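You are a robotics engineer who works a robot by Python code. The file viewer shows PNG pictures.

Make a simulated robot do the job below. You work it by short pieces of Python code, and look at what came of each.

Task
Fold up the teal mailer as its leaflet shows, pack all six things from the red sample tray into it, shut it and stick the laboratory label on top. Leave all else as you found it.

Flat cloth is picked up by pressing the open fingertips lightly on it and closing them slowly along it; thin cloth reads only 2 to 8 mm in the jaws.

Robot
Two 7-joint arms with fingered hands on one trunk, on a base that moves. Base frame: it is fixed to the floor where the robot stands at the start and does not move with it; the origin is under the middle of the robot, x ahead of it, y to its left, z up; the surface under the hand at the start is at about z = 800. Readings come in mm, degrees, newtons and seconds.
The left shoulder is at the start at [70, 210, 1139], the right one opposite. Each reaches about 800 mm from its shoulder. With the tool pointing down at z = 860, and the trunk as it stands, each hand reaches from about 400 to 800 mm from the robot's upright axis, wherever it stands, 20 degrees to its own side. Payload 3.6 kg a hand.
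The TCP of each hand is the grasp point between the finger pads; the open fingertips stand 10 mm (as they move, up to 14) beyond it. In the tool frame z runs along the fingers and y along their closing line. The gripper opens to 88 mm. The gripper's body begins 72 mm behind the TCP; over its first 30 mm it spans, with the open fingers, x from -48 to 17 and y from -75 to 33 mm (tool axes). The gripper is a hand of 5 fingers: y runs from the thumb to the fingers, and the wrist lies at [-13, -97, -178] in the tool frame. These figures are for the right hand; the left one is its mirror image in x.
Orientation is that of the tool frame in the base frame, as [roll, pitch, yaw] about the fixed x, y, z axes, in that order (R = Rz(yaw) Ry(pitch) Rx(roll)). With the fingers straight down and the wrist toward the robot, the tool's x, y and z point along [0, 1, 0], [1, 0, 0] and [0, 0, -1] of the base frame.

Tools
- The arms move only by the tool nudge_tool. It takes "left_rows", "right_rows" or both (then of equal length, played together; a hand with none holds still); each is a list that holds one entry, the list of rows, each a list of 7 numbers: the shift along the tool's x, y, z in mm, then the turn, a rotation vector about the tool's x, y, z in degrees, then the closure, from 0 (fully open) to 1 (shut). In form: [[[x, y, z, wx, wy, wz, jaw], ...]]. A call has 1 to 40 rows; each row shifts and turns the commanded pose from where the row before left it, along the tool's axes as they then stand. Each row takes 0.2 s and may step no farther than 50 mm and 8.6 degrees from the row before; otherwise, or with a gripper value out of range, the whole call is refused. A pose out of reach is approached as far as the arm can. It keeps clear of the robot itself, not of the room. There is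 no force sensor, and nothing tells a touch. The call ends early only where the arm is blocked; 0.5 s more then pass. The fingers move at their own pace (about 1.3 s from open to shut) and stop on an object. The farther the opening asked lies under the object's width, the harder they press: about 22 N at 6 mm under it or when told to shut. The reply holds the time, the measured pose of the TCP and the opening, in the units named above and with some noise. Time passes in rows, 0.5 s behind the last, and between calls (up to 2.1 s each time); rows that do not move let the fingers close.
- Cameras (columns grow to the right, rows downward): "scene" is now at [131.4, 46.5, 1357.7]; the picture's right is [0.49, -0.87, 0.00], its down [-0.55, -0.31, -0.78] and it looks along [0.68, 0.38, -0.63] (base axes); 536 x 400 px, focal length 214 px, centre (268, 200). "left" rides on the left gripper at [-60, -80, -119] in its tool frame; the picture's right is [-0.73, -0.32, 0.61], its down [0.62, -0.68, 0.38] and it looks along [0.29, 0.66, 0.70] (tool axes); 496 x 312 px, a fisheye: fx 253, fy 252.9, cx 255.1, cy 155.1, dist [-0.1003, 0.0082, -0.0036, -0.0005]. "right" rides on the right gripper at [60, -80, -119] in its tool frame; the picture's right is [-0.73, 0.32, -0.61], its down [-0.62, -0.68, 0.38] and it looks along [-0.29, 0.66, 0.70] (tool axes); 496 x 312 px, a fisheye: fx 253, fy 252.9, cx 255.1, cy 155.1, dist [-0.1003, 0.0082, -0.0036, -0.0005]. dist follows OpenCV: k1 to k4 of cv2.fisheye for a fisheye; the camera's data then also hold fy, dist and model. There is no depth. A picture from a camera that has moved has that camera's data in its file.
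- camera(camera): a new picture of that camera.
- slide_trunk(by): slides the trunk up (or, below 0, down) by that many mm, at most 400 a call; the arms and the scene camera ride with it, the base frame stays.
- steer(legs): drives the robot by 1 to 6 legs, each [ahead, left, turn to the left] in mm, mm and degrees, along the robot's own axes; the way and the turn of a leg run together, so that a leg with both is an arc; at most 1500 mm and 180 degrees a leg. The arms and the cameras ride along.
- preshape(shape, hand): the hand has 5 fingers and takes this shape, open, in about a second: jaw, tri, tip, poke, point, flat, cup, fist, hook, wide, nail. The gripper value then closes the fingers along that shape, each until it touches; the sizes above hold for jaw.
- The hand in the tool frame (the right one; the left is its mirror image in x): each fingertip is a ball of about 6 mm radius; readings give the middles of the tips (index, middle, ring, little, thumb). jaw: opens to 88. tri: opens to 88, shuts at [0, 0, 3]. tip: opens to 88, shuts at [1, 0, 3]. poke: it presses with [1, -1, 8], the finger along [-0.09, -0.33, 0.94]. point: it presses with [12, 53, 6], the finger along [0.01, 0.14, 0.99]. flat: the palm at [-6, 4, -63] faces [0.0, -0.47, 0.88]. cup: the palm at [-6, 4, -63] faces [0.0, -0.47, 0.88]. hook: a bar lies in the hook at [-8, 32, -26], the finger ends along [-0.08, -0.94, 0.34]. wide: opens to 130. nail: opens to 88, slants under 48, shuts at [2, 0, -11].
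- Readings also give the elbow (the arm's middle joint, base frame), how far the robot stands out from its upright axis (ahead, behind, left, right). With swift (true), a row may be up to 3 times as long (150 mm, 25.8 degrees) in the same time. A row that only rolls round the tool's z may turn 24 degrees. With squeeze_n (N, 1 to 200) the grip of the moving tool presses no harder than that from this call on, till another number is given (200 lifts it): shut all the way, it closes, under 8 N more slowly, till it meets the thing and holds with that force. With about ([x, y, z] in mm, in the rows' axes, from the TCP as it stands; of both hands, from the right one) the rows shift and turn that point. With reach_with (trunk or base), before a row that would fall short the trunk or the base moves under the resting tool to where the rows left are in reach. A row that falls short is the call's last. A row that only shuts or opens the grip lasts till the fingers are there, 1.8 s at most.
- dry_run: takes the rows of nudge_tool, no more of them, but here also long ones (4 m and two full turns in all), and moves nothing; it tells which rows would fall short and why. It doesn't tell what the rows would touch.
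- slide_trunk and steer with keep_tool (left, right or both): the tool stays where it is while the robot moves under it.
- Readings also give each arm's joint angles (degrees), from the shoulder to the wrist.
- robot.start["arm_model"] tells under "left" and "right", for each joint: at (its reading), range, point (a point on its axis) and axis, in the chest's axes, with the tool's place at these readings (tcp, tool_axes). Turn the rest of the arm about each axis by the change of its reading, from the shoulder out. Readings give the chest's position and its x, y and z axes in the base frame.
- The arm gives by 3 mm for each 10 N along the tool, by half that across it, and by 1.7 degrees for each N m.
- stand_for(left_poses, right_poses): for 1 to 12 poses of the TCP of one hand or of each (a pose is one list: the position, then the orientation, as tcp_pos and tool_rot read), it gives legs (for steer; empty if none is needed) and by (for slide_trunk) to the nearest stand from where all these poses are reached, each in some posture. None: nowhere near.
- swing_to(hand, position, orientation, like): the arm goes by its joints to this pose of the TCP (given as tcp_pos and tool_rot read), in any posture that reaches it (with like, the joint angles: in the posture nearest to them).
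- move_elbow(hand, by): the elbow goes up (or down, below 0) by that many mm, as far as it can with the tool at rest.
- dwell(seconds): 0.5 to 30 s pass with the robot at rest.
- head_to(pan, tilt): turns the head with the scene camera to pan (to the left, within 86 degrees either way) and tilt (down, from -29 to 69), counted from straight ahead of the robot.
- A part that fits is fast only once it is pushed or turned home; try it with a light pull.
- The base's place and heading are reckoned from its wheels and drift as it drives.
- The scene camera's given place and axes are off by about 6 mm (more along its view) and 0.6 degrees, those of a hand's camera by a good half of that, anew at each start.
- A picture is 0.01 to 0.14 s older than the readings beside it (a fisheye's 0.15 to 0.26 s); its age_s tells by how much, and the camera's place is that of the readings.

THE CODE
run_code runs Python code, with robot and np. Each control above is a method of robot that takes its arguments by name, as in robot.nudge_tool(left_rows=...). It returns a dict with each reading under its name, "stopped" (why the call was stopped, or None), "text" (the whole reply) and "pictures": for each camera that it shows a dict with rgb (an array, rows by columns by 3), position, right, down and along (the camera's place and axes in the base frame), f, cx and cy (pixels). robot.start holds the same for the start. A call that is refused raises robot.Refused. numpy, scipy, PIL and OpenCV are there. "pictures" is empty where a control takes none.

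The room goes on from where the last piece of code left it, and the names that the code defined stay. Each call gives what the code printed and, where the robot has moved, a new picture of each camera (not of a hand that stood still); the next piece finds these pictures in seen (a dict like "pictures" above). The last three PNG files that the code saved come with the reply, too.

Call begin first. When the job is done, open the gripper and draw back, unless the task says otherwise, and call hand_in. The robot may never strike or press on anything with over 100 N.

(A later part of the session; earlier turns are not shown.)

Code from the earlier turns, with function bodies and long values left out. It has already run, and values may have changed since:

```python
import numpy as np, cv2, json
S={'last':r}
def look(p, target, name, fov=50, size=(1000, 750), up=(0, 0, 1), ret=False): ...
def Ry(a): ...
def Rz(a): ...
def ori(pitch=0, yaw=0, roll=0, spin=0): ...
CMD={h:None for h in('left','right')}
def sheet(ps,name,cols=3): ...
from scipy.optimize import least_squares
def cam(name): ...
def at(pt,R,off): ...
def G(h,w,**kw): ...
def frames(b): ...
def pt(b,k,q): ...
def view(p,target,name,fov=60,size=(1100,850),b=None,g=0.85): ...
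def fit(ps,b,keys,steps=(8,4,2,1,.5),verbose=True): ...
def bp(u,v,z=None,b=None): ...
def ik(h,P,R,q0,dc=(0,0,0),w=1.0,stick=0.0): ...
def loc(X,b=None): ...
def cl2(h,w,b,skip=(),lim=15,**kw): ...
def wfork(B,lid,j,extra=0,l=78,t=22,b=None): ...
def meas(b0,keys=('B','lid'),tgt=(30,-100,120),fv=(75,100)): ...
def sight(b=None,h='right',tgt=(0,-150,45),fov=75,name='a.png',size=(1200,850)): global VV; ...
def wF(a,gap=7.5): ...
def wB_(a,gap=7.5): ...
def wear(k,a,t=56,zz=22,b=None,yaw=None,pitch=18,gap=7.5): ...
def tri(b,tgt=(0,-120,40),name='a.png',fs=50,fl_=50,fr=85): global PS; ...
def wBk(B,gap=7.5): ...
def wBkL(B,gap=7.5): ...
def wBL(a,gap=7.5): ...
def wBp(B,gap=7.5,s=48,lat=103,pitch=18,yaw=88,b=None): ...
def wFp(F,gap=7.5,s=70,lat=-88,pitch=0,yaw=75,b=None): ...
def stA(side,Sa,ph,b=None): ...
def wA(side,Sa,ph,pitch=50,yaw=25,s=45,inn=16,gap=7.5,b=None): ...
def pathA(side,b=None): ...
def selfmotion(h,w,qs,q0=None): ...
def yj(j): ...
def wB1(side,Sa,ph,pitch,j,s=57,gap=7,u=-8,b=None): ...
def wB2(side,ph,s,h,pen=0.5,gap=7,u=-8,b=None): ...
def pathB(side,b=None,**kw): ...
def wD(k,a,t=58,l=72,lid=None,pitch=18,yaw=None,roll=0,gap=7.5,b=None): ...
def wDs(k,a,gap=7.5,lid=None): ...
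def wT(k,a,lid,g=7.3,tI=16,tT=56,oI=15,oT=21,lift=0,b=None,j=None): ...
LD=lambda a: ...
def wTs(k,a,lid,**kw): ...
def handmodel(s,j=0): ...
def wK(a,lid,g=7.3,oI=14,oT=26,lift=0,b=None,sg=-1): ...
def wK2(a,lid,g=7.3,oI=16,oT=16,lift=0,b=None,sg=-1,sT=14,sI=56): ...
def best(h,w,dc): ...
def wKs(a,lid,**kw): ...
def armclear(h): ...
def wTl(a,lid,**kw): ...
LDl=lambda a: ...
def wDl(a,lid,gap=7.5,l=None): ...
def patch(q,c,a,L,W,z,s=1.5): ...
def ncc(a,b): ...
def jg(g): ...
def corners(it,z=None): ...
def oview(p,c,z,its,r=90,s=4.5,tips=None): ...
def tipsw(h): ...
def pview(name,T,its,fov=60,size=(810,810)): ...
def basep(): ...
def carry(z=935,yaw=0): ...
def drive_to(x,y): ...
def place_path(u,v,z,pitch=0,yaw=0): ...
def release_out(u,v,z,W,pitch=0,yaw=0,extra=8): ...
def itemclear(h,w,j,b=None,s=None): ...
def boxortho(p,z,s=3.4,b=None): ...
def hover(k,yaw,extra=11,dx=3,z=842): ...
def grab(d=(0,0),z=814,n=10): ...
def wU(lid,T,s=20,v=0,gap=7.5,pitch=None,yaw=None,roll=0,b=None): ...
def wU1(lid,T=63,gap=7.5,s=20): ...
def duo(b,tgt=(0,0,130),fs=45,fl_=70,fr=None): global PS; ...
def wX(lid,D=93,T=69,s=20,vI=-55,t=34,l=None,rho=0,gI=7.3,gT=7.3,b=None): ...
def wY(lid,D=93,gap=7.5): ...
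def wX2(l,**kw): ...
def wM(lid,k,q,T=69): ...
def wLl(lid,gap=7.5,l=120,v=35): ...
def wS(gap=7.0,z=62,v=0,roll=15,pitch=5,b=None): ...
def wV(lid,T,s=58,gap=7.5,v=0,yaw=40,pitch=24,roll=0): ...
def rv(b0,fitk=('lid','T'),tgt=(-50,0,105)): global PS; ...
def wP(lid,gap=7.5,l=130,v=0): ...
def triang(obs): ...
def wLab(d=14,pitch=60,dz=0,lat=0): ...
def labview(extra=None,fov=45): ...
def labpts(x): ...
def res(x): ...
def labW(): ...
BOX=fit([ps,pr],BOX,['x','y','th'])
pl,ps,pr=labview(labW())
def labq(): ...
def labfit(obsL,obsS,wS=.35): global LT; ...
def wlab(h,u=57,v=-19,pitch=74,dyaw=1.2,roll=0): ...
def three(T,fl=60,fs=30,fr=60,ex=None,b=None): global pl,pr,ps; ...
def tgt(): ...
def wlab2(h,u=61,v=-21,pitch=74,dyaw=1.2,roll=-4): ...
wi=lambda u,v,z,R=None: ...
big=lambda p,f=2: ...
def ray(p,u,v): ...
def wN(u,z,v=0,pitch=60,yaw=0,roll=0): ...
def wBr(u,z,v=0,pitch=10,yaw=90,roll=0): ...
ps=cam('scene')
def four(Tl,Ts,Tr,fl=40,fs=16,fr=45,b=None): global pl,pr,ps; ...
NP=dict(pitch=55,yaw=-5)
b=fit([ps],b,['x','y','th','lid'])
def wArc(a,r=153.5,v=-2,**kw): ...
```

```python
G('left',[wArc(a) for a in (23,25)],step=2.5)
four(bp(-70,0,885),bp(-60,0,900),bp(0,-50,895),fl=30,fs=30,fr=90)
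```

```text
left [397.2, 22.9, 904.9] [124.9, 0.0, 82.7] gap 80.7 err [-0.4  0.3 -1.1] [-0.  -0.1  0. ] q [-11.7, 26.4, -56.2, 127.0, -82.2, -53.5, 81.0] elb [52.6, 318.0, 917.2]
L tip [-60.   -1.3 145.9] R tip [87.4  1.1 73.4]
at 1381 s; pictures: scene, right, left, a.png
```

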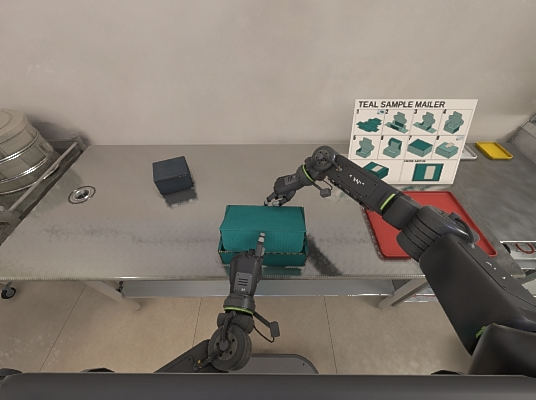

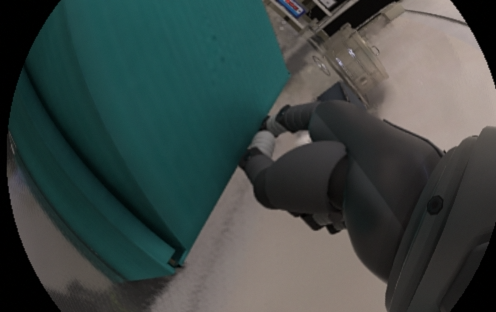

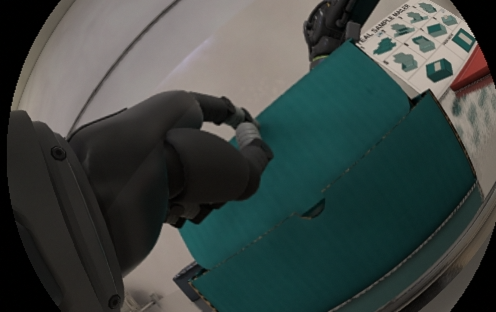

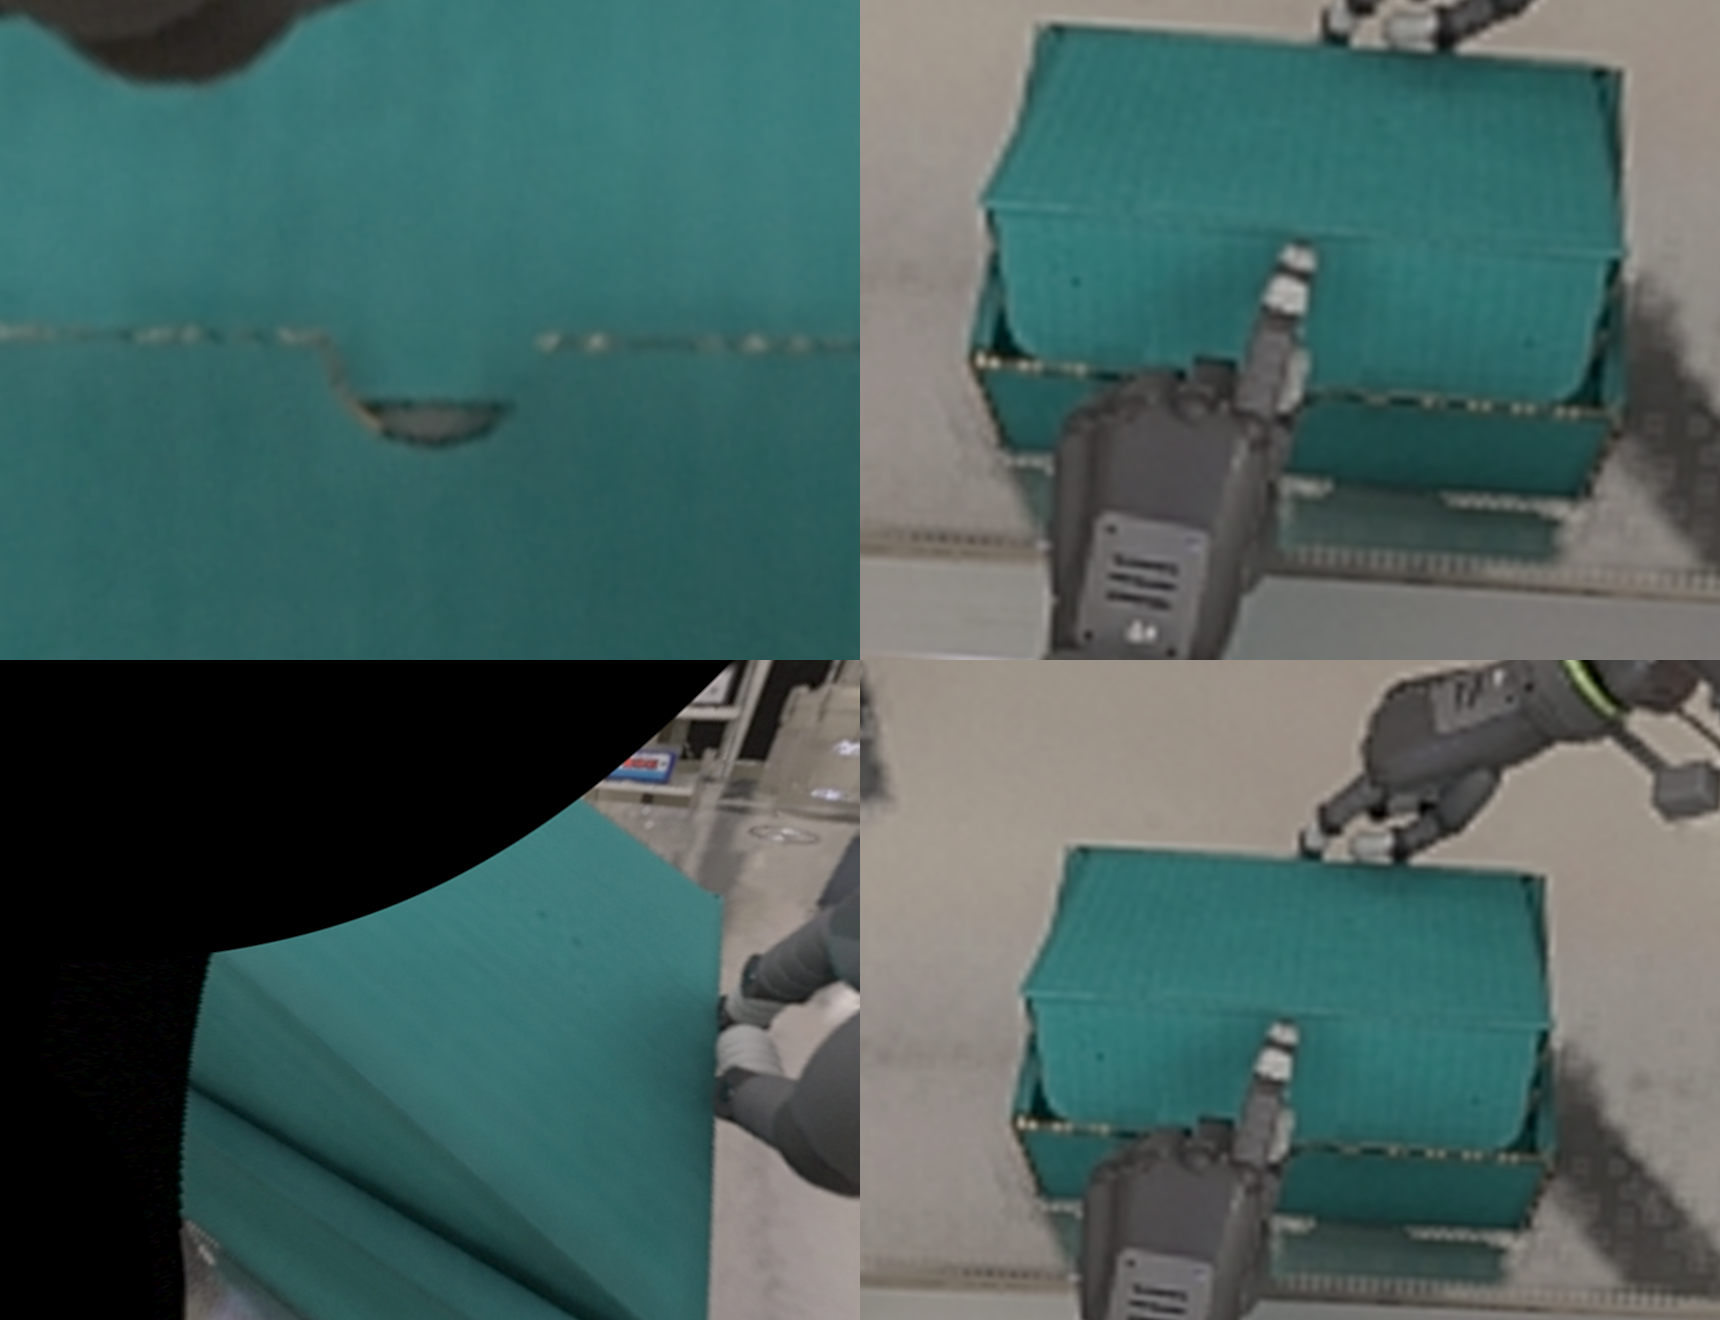

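```python
G('left',[wArc(a) for a in (28,31,34,37)],step=2.5)
four(bp(-60,0,895),bp(-60,0,900),bp(0,-50,895),fl=65,fs=30,fr=90)
```

```text
left [412.9, 22.6, 934.7] [124.6, 0.0, 82.7] gap 80.7 err [-1.2  0.6  1.2] [-0.1 -0.4  0. ] q [-9.3, 25.0, -54.2, 130.8, -74.9, -53.0, 73.1] elb [64.4, 307.0, 907.8]
L tip [-45.1  -2.4 176. ] R tip [86.9  0.9 72.4]
at 1386 s; pictures: scene, left, a.png
```

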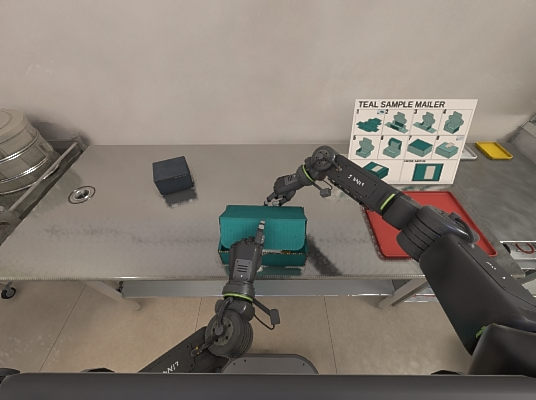

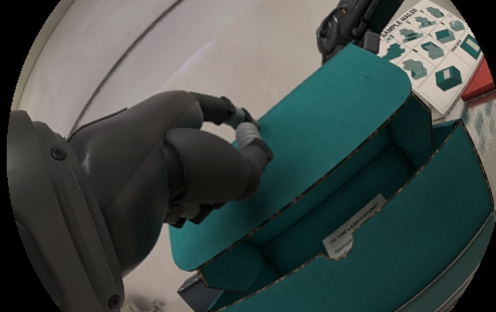

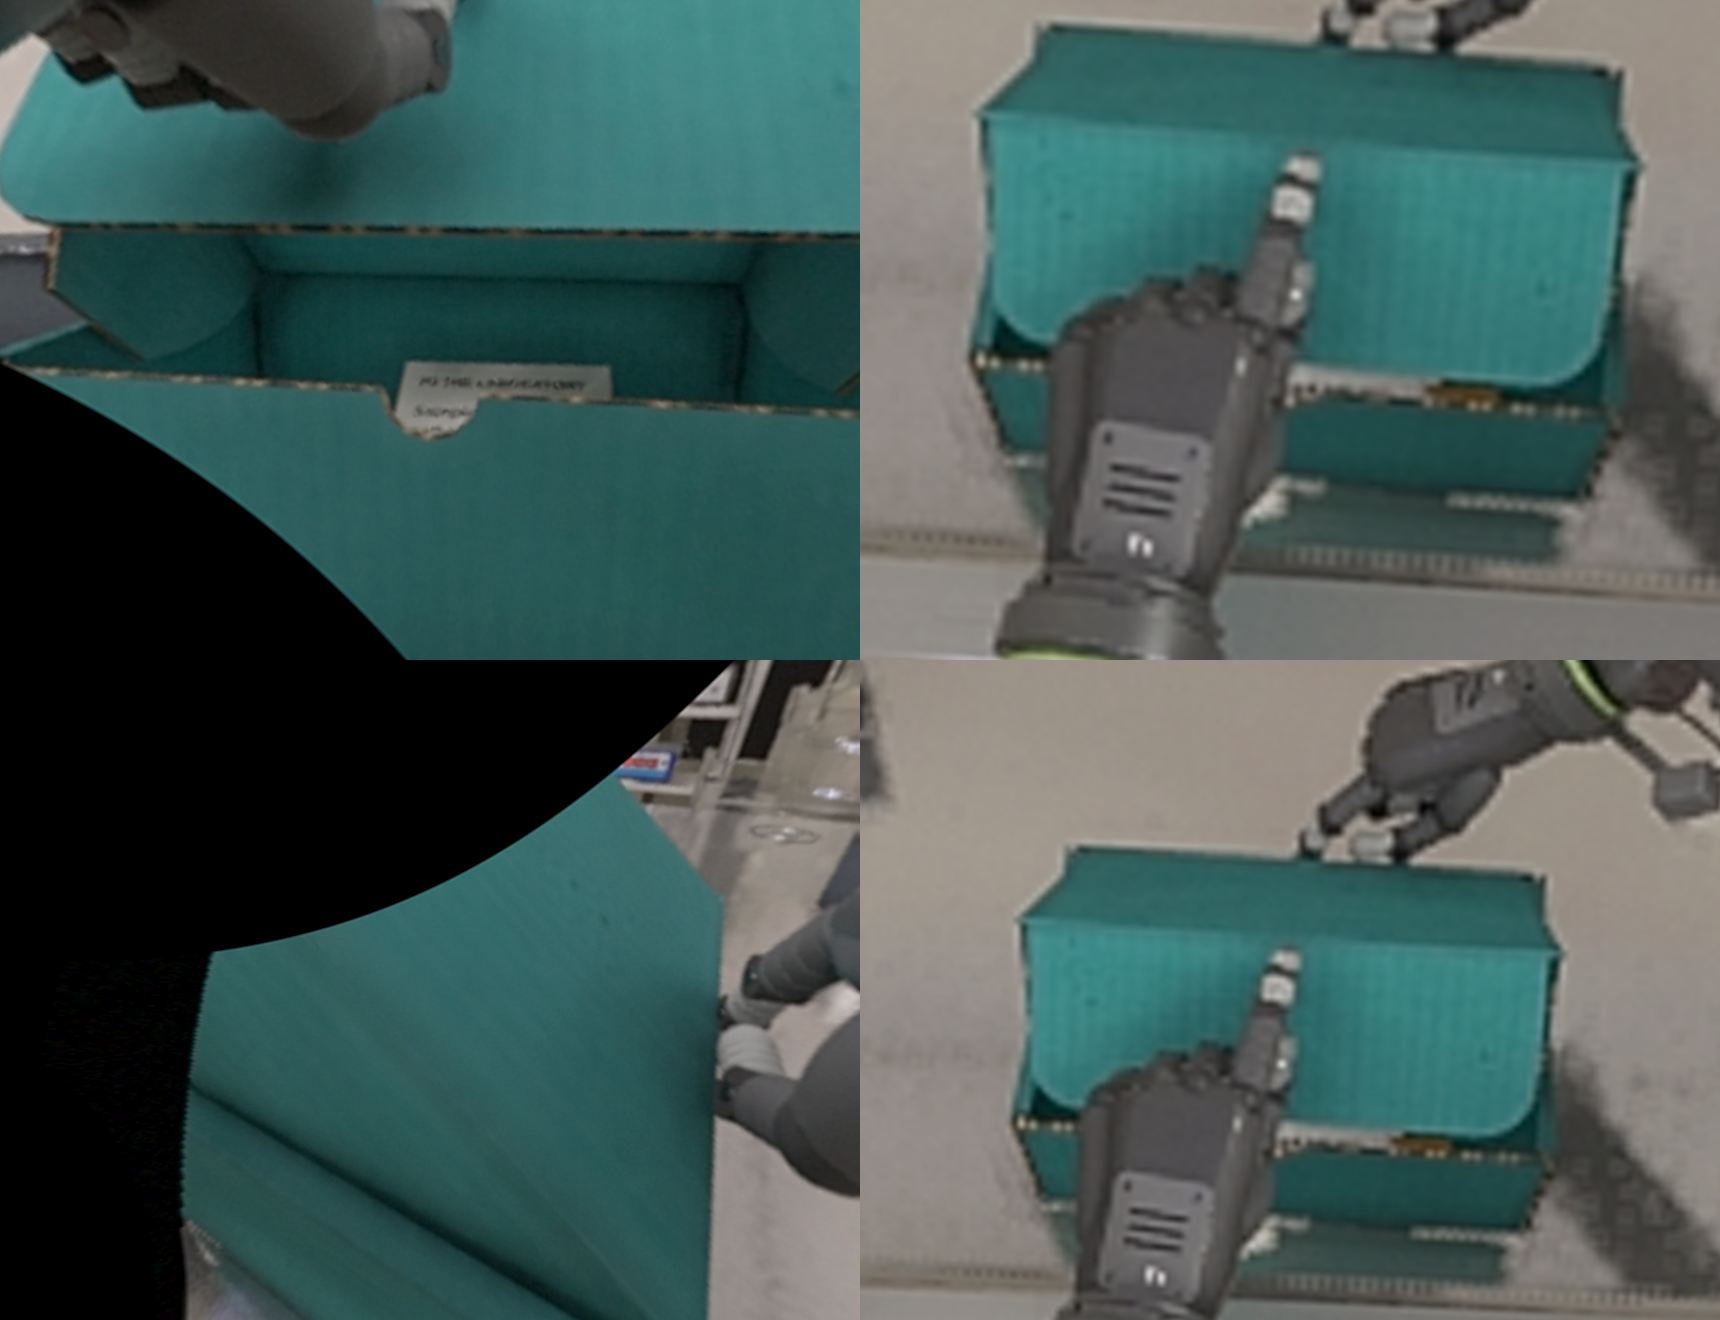

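```python
qL=look(pl,bp(-60,0,895),None,fov=65,size=(860,660))
o=np.array(pl['position']); print('cam',loc(o))
d1=ray(qL,406,362); d2=ray(qL,610,366); d1/=np.linalg.norm(d1); d2/=np.linalg.norm(d2)
from scipy.optimize import fsolve
for yaw in (-5,0,5):
    e=Rz(yaw)@frames(BOX)['base'][:3,1]
    s=least_squares(lambda t:(o+d1*t[0]-o-d2*t[1])-76*e,[250,250]); print(yaw,loc(o+d1*s.x[0]),loc(o+d2*s.x[1]),s.fun)
b=fit([ps,pl],dict(BOX,lid=51,T=88),['lid','T'])
sheet([view(pl,bp(0,-15,870),None,fov=35,size=(900,600),g=.6),view(ps,bp(-70,-20,880),None,fov=16,size=(900,600))],'a.png',2)
```

```text
cam [-216.6  -28.8  134.7]
-5 [26.2 25.3 58.5] [ 20.9 -50.3  62.8] [-1.3 -0.1 -4.3]
0 [25.6 25.1 58.7] [ 26.4 -50.8  61.1] [-0.8 -0.1 -2.5]
5 [23.2 24.6 59.4] [ 30.  -51.1  60. ] [-0.2 -0.  -0.6]
{'lid': 51.5, 'T': 88} cost 6508
at 1386 s; pictures: a.png
```

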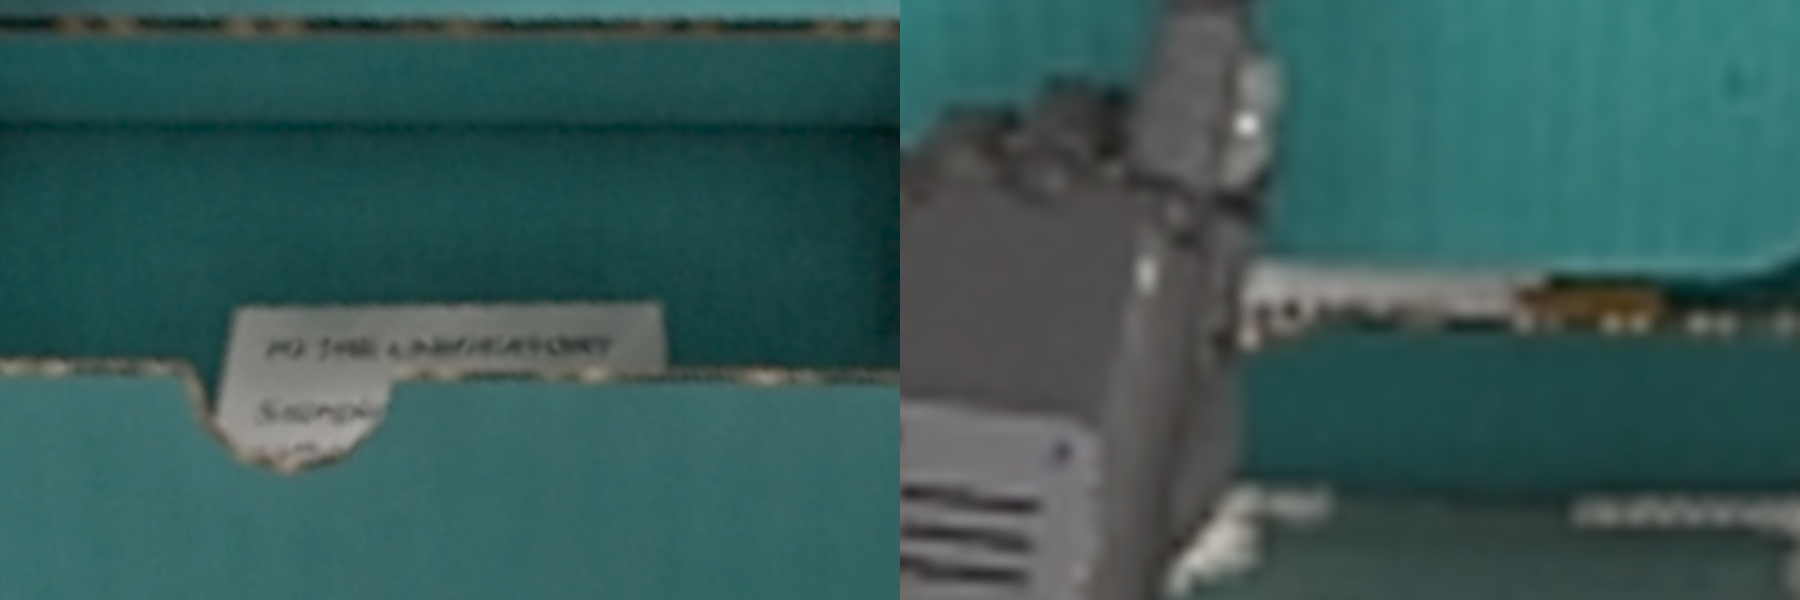

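```python
ql=np.array(S['last']['left_joint angles'])
for a,pitch in ((37,55),(45,52),(53,48),(61,44),(66,42),(61,55),(66,55)):
    w=wArc(a,pitch=pitch); q,e,m,_=ik('left',*w,ql); bb=dict(BOX,lid=92-(a+3.5),T=86)
    print(a,pitch,'e%.0f m%.0f'%(e,m),q.round(),cl2('left',w,bb,lim=10))
def wE(tilt,u=6,v=-13,z=49.5,back=0,yaw=0,off=(-2,0,0)):
    R=Rz(BOX['th']+yaw)@Ry(-tilt)@ori(0,90); P=bp(u,v,801+z)-R[:,2]*back
    return at(P,R,off)
qr=np.array(S['last']['right_joint angles'])
print(wE(40)[1].round(2))
for al in (55,62,70,80):
  for tilt in (28,36,44,52):
    bb=dict(BOX,lid=92-al,T=84); w=wE(tilt); q,e,m,_=ik('right',*w,qr)
    print(al,tilt,'e%.0f m%.0f'%(e,m),cl2('right',w,bb,lim=12,s='tri',j=0,other=(np.array([400,400,1100.]),ori(0,0))))
```

```text
37 55 e0 m13 [-16.  20. -47. 131. -75. -45.  70.] [(-3.6, 'T', 'f0'), (2.6, 'lid', 'f0'), (8.6, 'T', 'th')]
45 52 e0 m10 [-14.  16. -45. 134. -63. -46.  57.] [(-3.6, 'T', 'f0'), (2.6, 'lid', 'f0'), (4.6, 'T', 'th'), (8.6, 'T', 'curl1')]
53 48 e0 m7 [-12.  12. -42. 137. -50. -50.  43.] [(-3.5, 'T', 'f0'), (1.4, 'T', 'th'), (2.6, 'lid', 'f0'), (4.8, 'T', 'curl1'), (8.0, 'T', 'curl2')]
61 44 e0 m6 [ -8.   7. -39. 138. -40. -55.  31.] [(-3.4, 'T', 'f0'), (-1.9, 'T', 'th'), (0.9, 'T', 'curl1'), (2.6, 'lid', 'f0'), (4.2, 'T', 'curl2')]
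66 42 e0 m6 [ -5.   4. -37. 138. -35. -59.  26.] [(-4.3, 'T', 'th'), (-3.4, 'T', 'f0'), (-2.0, 'T', 'curl1'), (1.3, 'T', 'curl2'), (2.6, 'lid', 'f0')]
61 55 e0 m12 [ -7.  15. -43. 132. -58. -46.  54.] [(-7.7, 'T', 'curl1'), (-7.7, 'T', 'curl2'), (-7.6, 'T', 'th'), (-4.1, 'T', 'thb'), (-3.4, 'T', 'f0')]
66 55 e0 m13 [ -5.  14. -42. 131. -55. -46.  52.] [(-7.8, 'T', 'curl2'), (-7.1, 'T', 'th'), (-6.8, 'T', 'curl3'), (-6.7, 'T', 'curl1'), (-4.2, 'T', 'thb')]
[[-0.8  0.   0.6]
 [ 0.   1.  -0. ]
 [-0.6  0.  -0.8]]
55 28 e0 m22 [(-35.8, 'T', 'wrist'), (-12.5, 'T', 'wrist2'), (-1.5, 'lid', 'wrist2'), (3.0, 'DR', 'wrist'), (3.7, 'DR', 'wrist2')]
55 36 e0 m12 [(-35.3, 'T', 'wrist'), (-10.0, 'T', 'wrist2'), (8.7, 'DR', 'wrist')]
55 44 e0 m4 [(-23.2, 'T', 'wrist'), (-7.3, 'T', 'wrist2')]
55 52 e0 m1 [(-4.0, 'T', 'wrist'), (0.8, 'T', 'wrist2'), (4.7, 'F', 'palm'), (12.0, 'F', 'wrist')]
62 28 e0 m22 [(-28.5, 'T', 'wrist'), (-19.4, 'T', 'wrist2'), (2.7, 'DR', 'wrist'), (6.6, 'DR', 'wrist2'), (11.5, 'lid', 'wrist2')]
62 36 e0 m12 [(-21.6, 'T', 'wrist'), (-16.6, 'T', 'wrist2'), (7.7, 'DR', 'wrist')]
62 44 e0 m4 [(-7.2, 'T', 'wrist2'), (-2.7, 'T', 'wrist')]
62 52 e0 m1 [(4.7, 'F', 'palm'), (9.7, 'T', 'wrist2'), (12.0, 'F', 'wrist')]
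70 28 e0 m22 [(-26.3, 'T', 'wrist2'), (-13.2, 'T', 'wrist'), (1.3, 'DR', 'wrist'), (6.4, 'DR', 'wrist2')]
70 36 e0 m12 [(-13.9, 'T', 'wrist2'), (2.5, 'T', 'wrist')]
70 44 e0 m4 [(6.0, 'T', 'wrist2')]
70 52 e0 m1 [(4.7, 'F', 'palm'), (12.0, 'F', 'wrist')]
80 28 e0 m22 [(-14.6, 'T', 'wrist2'), (3.4, 'DR', 'wrist2'), (11.0, 'DR', 'wrist')]
80 36 e0 m12 [(8.2, 'T', 'wrist2')]
80 44 e0 m4 []
80 52 e0 m1 [(4.7, 'F', 'palm'), (12.0, 'F', 'wrist')]
at 1386 s; pictures: none, as the robot has not moved
```

```python
def wArc2(a,r=153.5,v=-2):
    return wN(80-r*np.cos(np.radians(a)),884.5+r*np.sin(np.radians(a)),v=v,pitch=np.interp(a,[37,60,100],[55,34,4]),yaw=np.interp(a,[37,55],[-5,8]))
q=ql
for a in (37,43,49,55,61,68,76,85,95,105,115):
    w=wArc2(a); q,e,m,P=ik('left',*w,q); bb=dict(BOX,lid=92-(a+3.5),T=84,DL=80,DR=80)
    print(a,'e%.0f m%.0f'%(e,m),q.round(),P[3].round(),[c for c in cl2('left',w,bb,lim=10) if c[2]!='f0'],'| R',[c for c in cl2('right',CMD['right'],bb,lim=20,other=w) if c[2] not in('f0','th')][:3])
G('left',[wArc2(a) for a in range(40,112,6)],step=12,dry=True)
```

```text
37 e0 m13 [-16.  20. -47. 131. -75. -45.  70.] [ 33. 283. 906.] [(6.6, 'T', 'th')] | R [(14.7, 'B', 'thb')]
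43 e0 m10 [-16.  11. -46. 134. -66. -49.  54.] [ 28. 240. 898.] [(6.2, 'T', 'th')] | R [(14.3, 'lid', 'thb')]
49 e0 m9 [-15.   2. -45. 135. -61. -56.  41.] [ 31. 192. 894.] [(5.7, 'T', 'th')] | R [(13.7, 'lid', 'thb')]
55 e0 m9 [-13.  -7. -44. 135. -59. -63.  32.] [ 44. 143. 897.] [(5.1, 'T', 'th')] | R [(12.7, 'lid', 'thb')]
61 e0 m9 [-10. -13. -42. 135. -53. -70.  23.] [ 65. 113. 902.] [(4.7, 'T', 'th')] | R [(11.5, 'lid', 'thb')]
68 e0 m4 [ -4. -19. -38. 134. -49. -77.  15.] [ 94.  83. 911.] [(3.4, 'T', 'th'), (9.1, 'T', 'curl1')] | R [(9.8, 'lid', 'thb')]
76 e9 m0 [  1. -23. -34. 131. -45. -81.  11.] [121.  65. 920.] [(2.0, 'T', 'th'), (6.9, 'T', 'curl1')] | R [(7.4, 'lid', 'thb')]
85 e30 m0 [  5. -23. -30. 128. -41. -81.  11.] [143.  67. 923.] [(0.4, 'T', 'th'), (4.3, 'T', 'curl1'), (7.9, 'T', 'curl2')] | R [(4.2, 'lid', 'thb')]
95 e51 m0 [ 11. -23. -25. 123. -36. -81.  11.] [170.  68. 928.] [(-1.5, 'T', 'th'), (1.4, 'T', 'curl1'), (4.6, 'T', 'curl2')] | R [(-5.9, 'DR', 'wrist'), (-5.9, 'lid', 'wrist'), (-2.7, 'lid', 'palm')]
105 e58 m0 [ 16. -23. -21. 117. -32. -81.  12.] [197.  70. 936.] [(-6.4, 'T', 'th'), (-5.4, 'T', 'curl1'), (-2.7, 'T', 'curl2'), (0.1, 'T', 'thb')] | R [(-22.7, 'DR', 'wrist'), (-22.7, 'lid', 'wrist'), (-12.9, 'lid', 'palm')]
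115 e51 m0 [ 21. -23. -18. 110. -30. -81.  12.] [220.  71. 946.] [(-7.7, 'T', 'th'), (-7.6, 'T', 'curl2'), (-6.5, 'T', 'curl1'), (-5.6, 'T', 'curl3'), (-4.2, 'T', 'thb')] | R [(-31.4, 'DR', 'wrist'), (-28.2, 'lid', 'wrist'), (-11.8, 'lid', 'palm')]
23 rows: ["left hand would fall short: row 10, 11, 12, 13, 14, 15, 16, 17, 18, 19, 20, 21, 22, 23 (row 10: the arm would meet the robot's body; short by 8.0 mm and 2.0 degrees; another posture of the arm reaches the last pose; with reach_with the robot looks for a place from which the rows are in reach)"]
at 1388 s; pictures: scene
```

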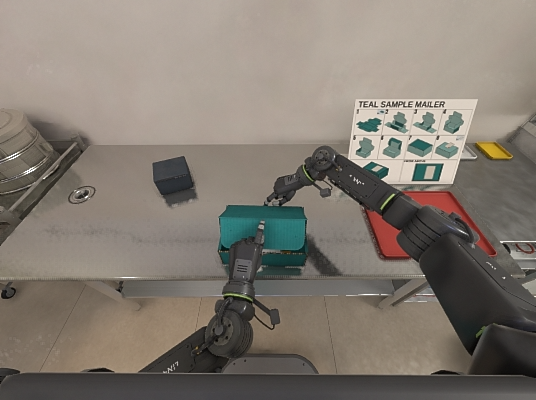

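```python
def wArc3(a,r=153.5,v=-2):
    return wN(80-r*np.cos(np.radians(a)),884.5+r*np.sin(np.radians(a)),v=v,pitch=np.interp(a,[37,56],[55,42]),yaw=np.interp(a,[37,55],[-5,-5]))
for a in (43,49,55): print(a,cl2('left',wArc3(a),dict(BOX,lid=92-(a+3.5),T=86),lim=10))
ws=[wArc3(a) for a in (40,43,46,49,52,55)]
G('left',ws,step=3,dry=True)
G('left',ws,step=3)
four(bp(-30,0,885),bp(-30,0,920),bp(20,-80,910),fl=65,fs=34,fr=100)
```

```text
43 [(-3.6, 'T', 'f0'), (2.6, 'lid', 'f0'), (7.1, 'T', 'th')]
49 [(-3.5, 'T', 'f0'), (2.6, 'lid', 'f0'), (5.6, 'T', 'th'), (10.0, 'T', 'curl1')]
55 [(-3.5, 'T', 'f0'), (2.6, 'lid', 'f0'), (4.1, 'T', 'th'), (8.3, 'T', 'curl1')]
18 rows: ['every row is in reach']
left [440.5, 22.6, 975.5] [136.7, 0.1, 82.7] gap 80.7 err [0.4 0.9 1.2] [-0.2 -0.6  0. ] q [0.7, 19.6, -50.3, 139.7, -43.9, -66.6, 46.7] elb [116.7, 281.9, 899.4]
L tip [ -9.1  -2.  210. ] R tip [86.8  0.4 72.3]
at 1396 s; pictures: scene, right, left, a.png
```

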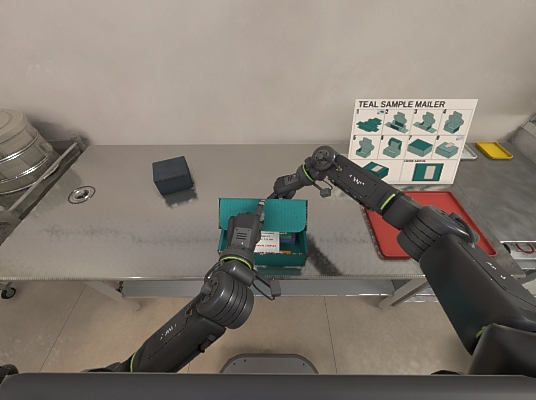

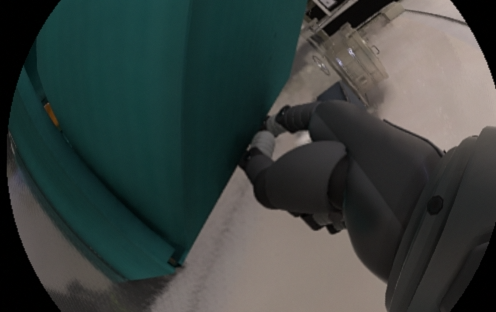

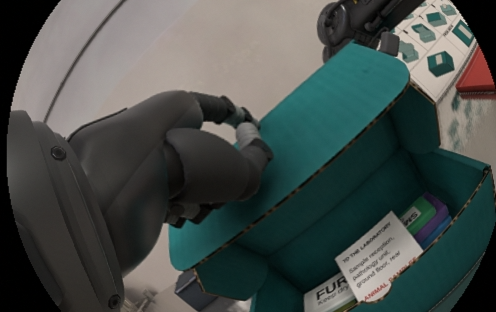

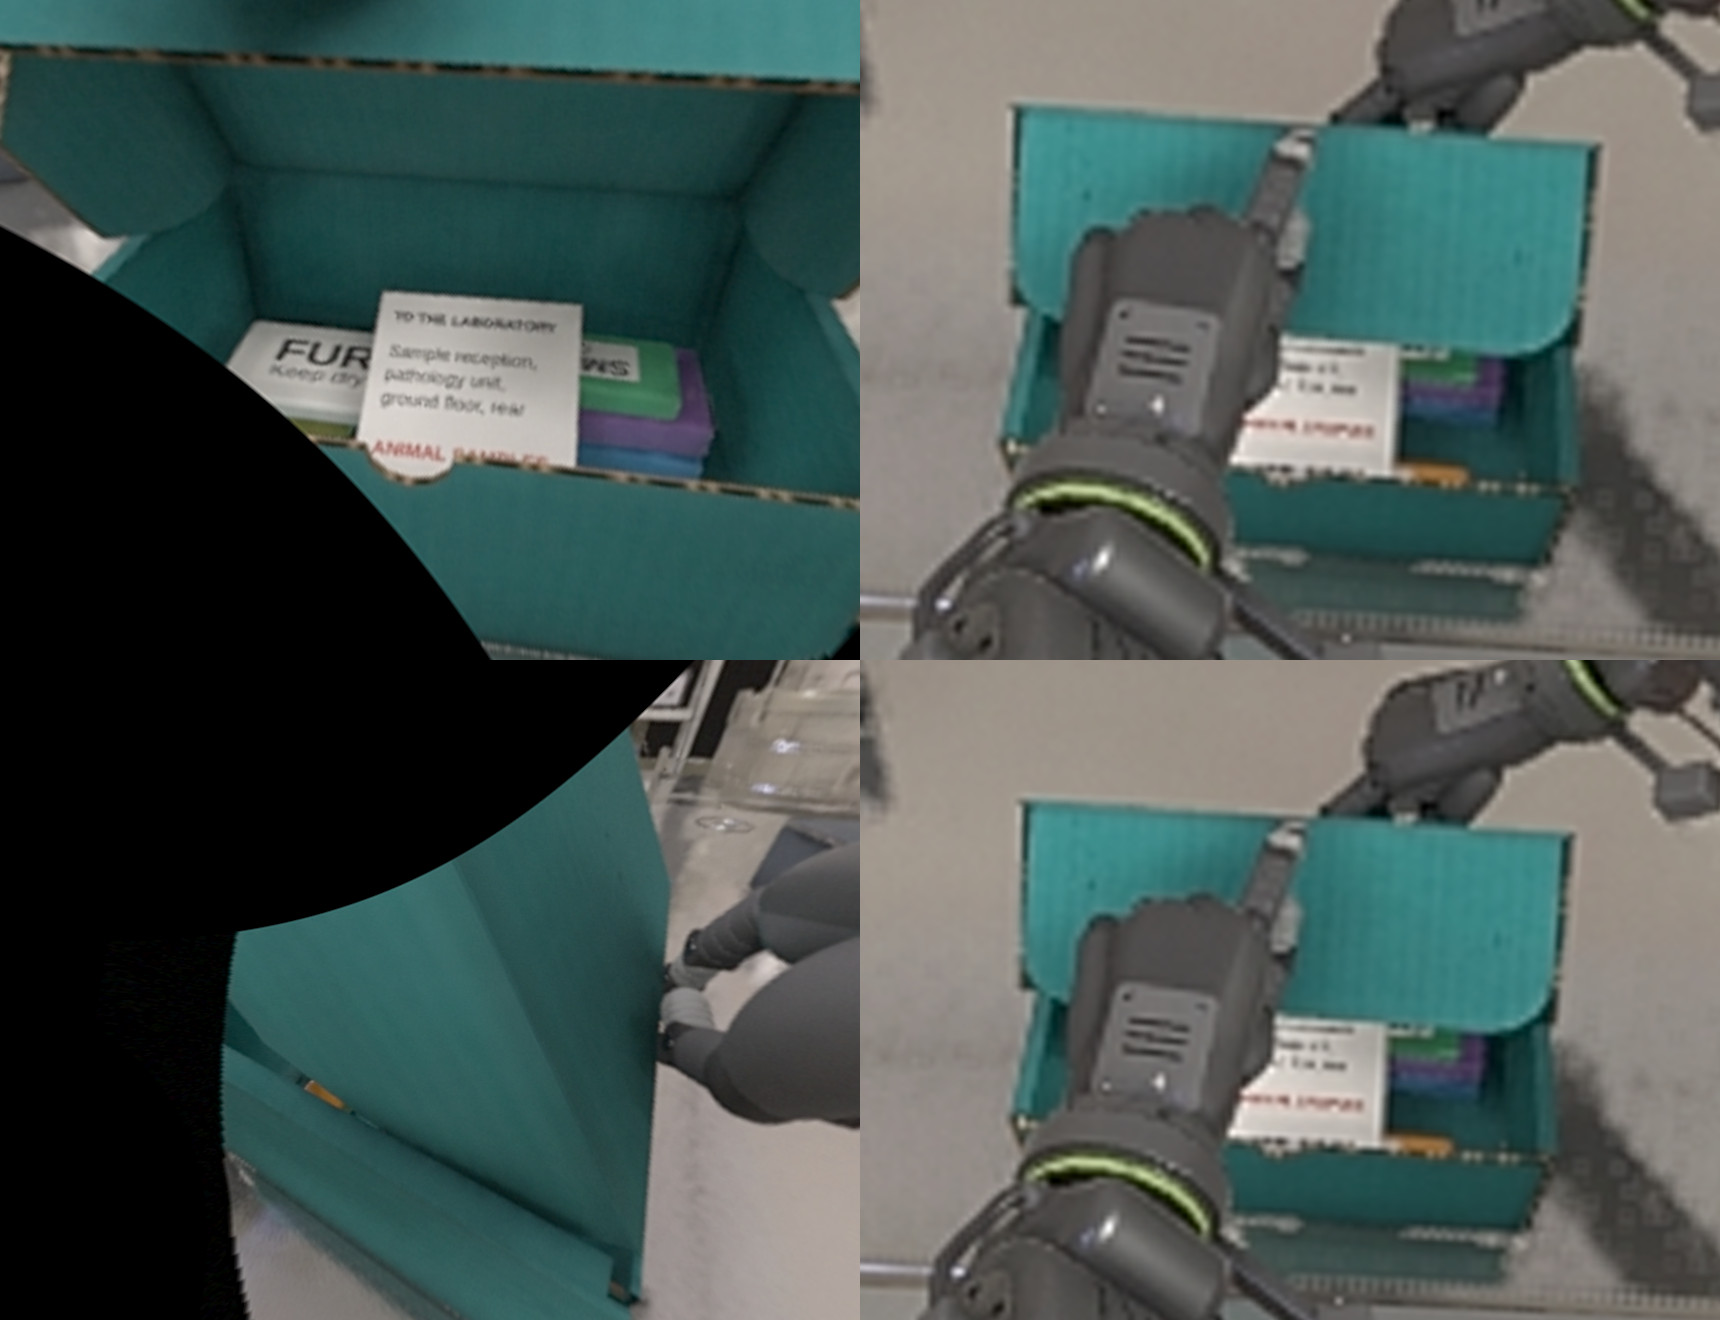

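```python
PL1=pl; PS1=ps
G('left',[wArc3(55,r=158),wArc3(55,r=165)],step=1.5)
four(bp(-30,0,885),bp(-30,0,920),bp(20,-80,910),fl=80,fs=34,fr=100)
b=fit([ps,pl],dict(BOX,lid=38,T=80),['lid','T','DL','DR'])
```

```text
left [433.8, 24.1, 984.1] [137.4, 0.3, 82.5] gap 80.7 err [0.3 2.1 0.4] [-0.3  0.1 -0.2] q [-1.4, 16.9, -48.8, 141.7, -43.2, -67.0, 42.1] elb [107.9, 267.1, 893.3]
L tip [-15.   -0.3 219. ] R tip [85.8  1.7 75.1]
{'lid': 45.5, 'T': 79.5, 'DL': 85.5, 'DR': 85.5} cost 8169
at 1401 s; pictures: scene, right, left, a.png
```

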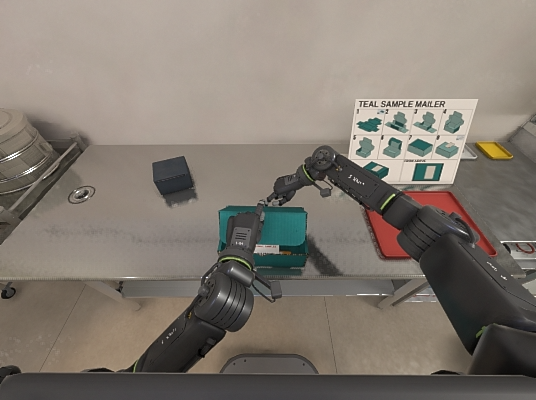

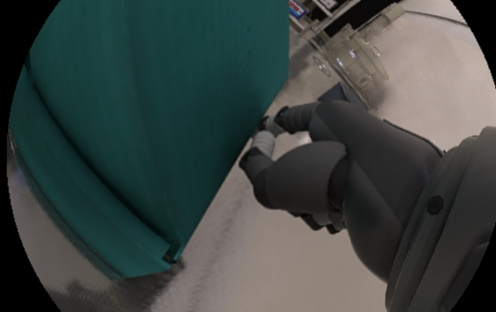

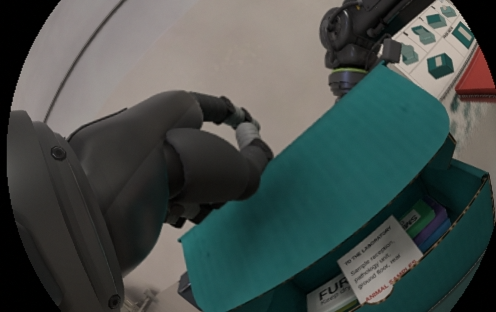

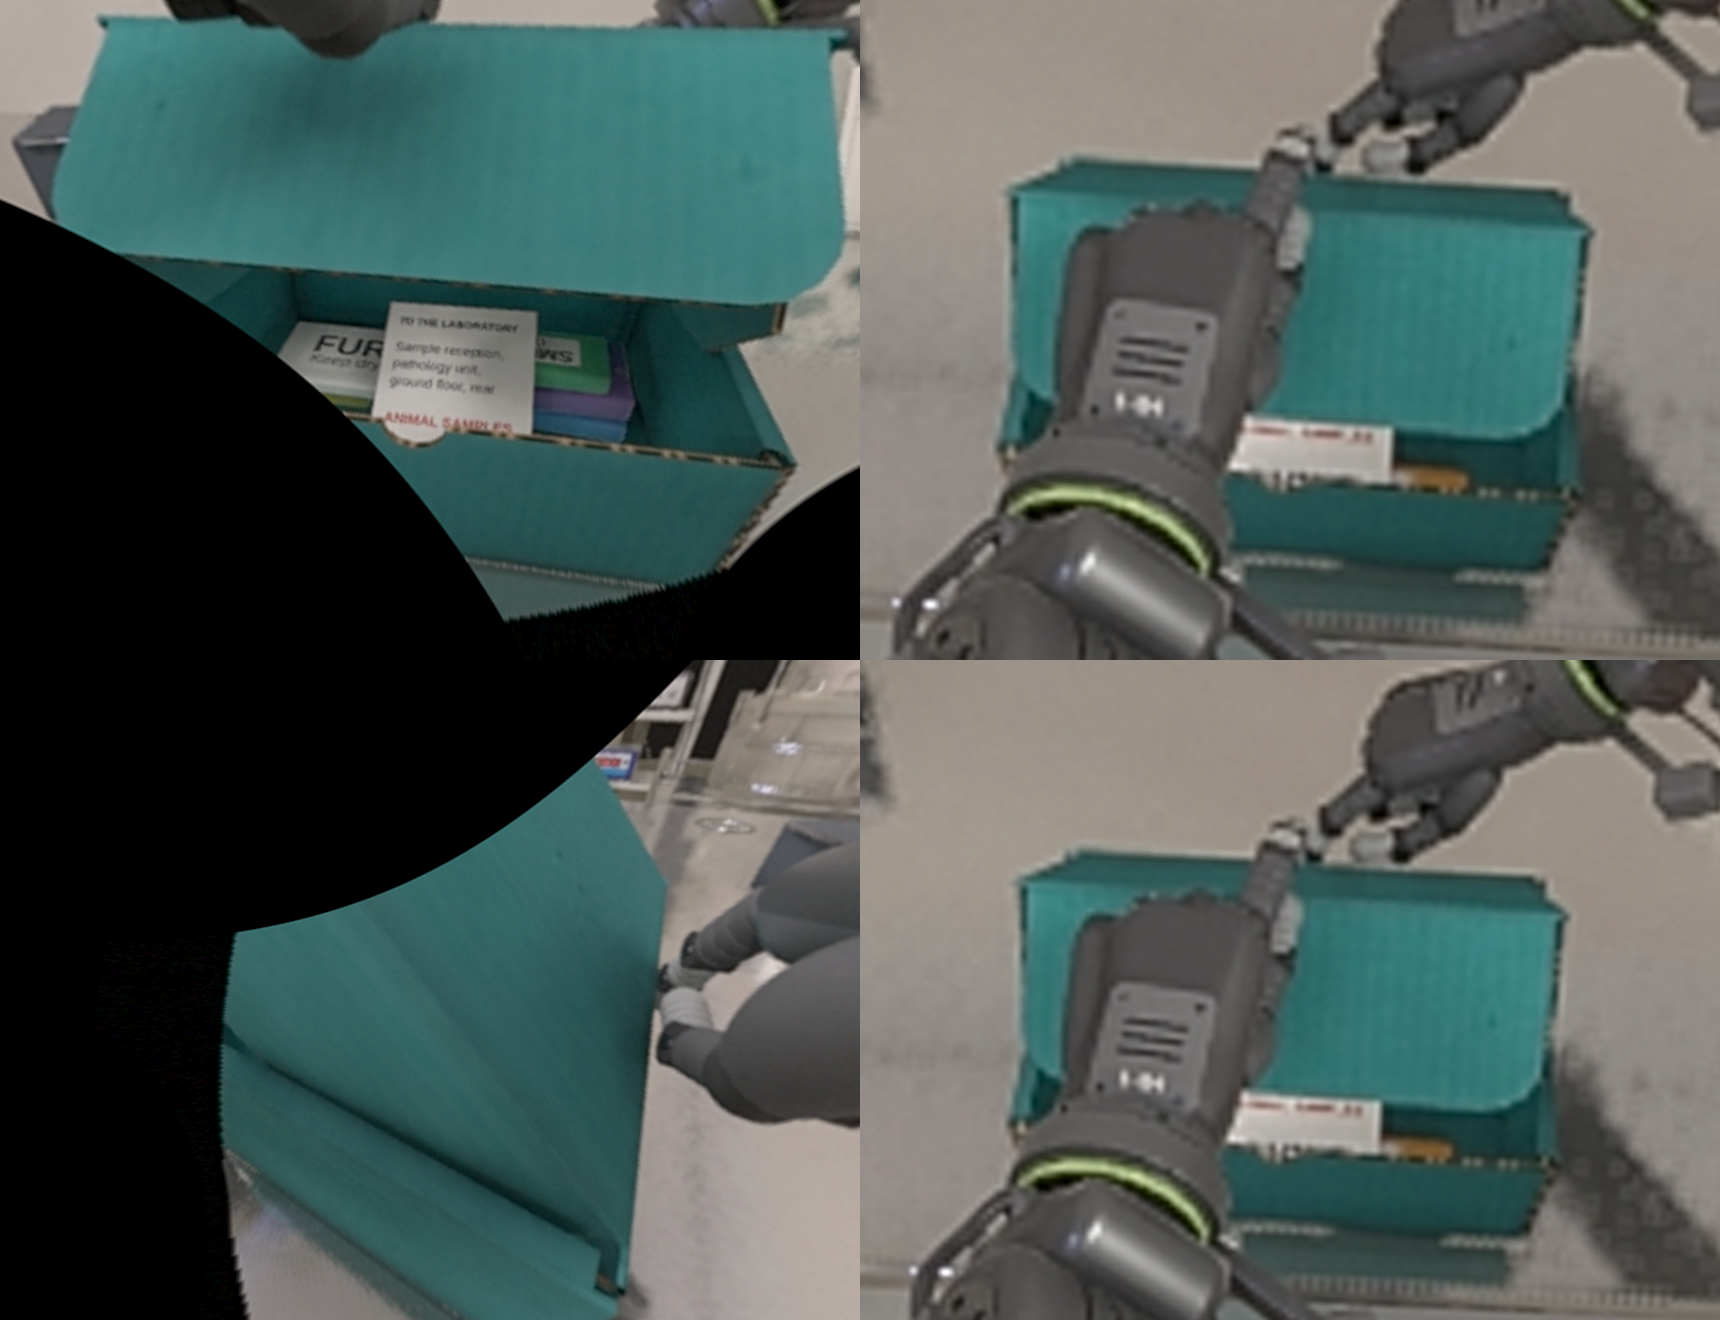

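```python
G('right',[wBr(100,876,3,8,96),wBr(105,930,-20,8,94),wBr(90,960,-150,8,88),(np.array([470,-290,990.]),ori(5,88))],step=20,ang=5)
ps=cam('scene'); pr=cam('right')
b=fit([ps,pr],dict(BOX,lid=45.5,T=80,DL=87,DR=87),['x','y','th','lid','T']); b1=fit([ps],dict(BOX,lid=45.5,T=80,DL=87,DR=87),['x','y','th','lid','T'])
BOX.update(lid=45.5,T=80,DL=87,DR=87)
def wBar(al,T,over=14,drop=8.3,v=72,pitch=82,yaw=-5):
    bb=dict(BOX,lid=92-al,T=T); tip=loc(pt(bb,'T',(78,0,0)))
    return wN(tip[0]+over,801+tip[2]-drop,v=v,pitch=pitch,yaw=yaw),bb
q=np.array(S['last']['left_joint angles'])
for al,T in ((46.5,80),(55,74),(63,70),(72,66)):
    w,bb=wBar(al,T); q,e,m,P=ik('left',*w,q); print(al,loc(pt(bb,'T',(78,0,0))).round(),'e%.0f m%.0f'%(e,m),q.round(),P[3].round(),P[5].round(),cl2('left',w,bb,lim=25))
sheet([view(ps,bp(0,0,920),None,fov=34,size=(860,660),b=BOX),view(pr,bp(0,0,920),None,fov=60,size=(860,660),b=BOX)],'a.png',2)
```

```text
right [470.6, -292.5, 989.8] [174.9, -0.2, 178.1] gap 80.5 err [ 0.6 -2.5 -0.2] [0.1 0.2 0.1] q [60.7, 72.2, -61.2, 100.4, -60.1, 73.7, 112.8] elb [204.1, -501.5, 1152.3]
{'x': 485.5, 'y': 4.5, 'th': -1.7, 'lid': 46.5, 'T': 81} cost 5517
{'x': 484.5, 'y': 7.5, 'th': -1.7, 'lid': 47.5, 'T': 88} cost 1655
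46.5 [-88.   0. 148.] e0 m18 [ -13.   32.  -49.  106. -125.  -63.  131.] [ 53. 342. 929.] [222. 131. 817.] [(-0.3, 'T', 'f0'), (20.2, 'F', 'th'), (23.0, 'F', 'curl1')]
55 [-80.  -0. 180.] e0 m21 [ -12.   34.  -48.  112. -121.  -60.  126.] [ 57. 350. 934.] [230. 130. 849.] [(-0.3, 'T', 'f0')]
63 [-65.   0. 206.] e0 m25 [ -10.   35.  -47.  117. -116.  -56.  121.] [ 67. 355. 935.] [245. 130. 875.] [(-0.5, 'T', 'f0')]
72 [-44.   0. 233.] e0 m24 [  -7.   34.  -45.  120. -111.  -52.  117.] [ 81. 354. 934.] [266. 129. 902.] [(-0.9, 'T', 'f0')]
at 1406 s; pictures: scene, right, a.png
```

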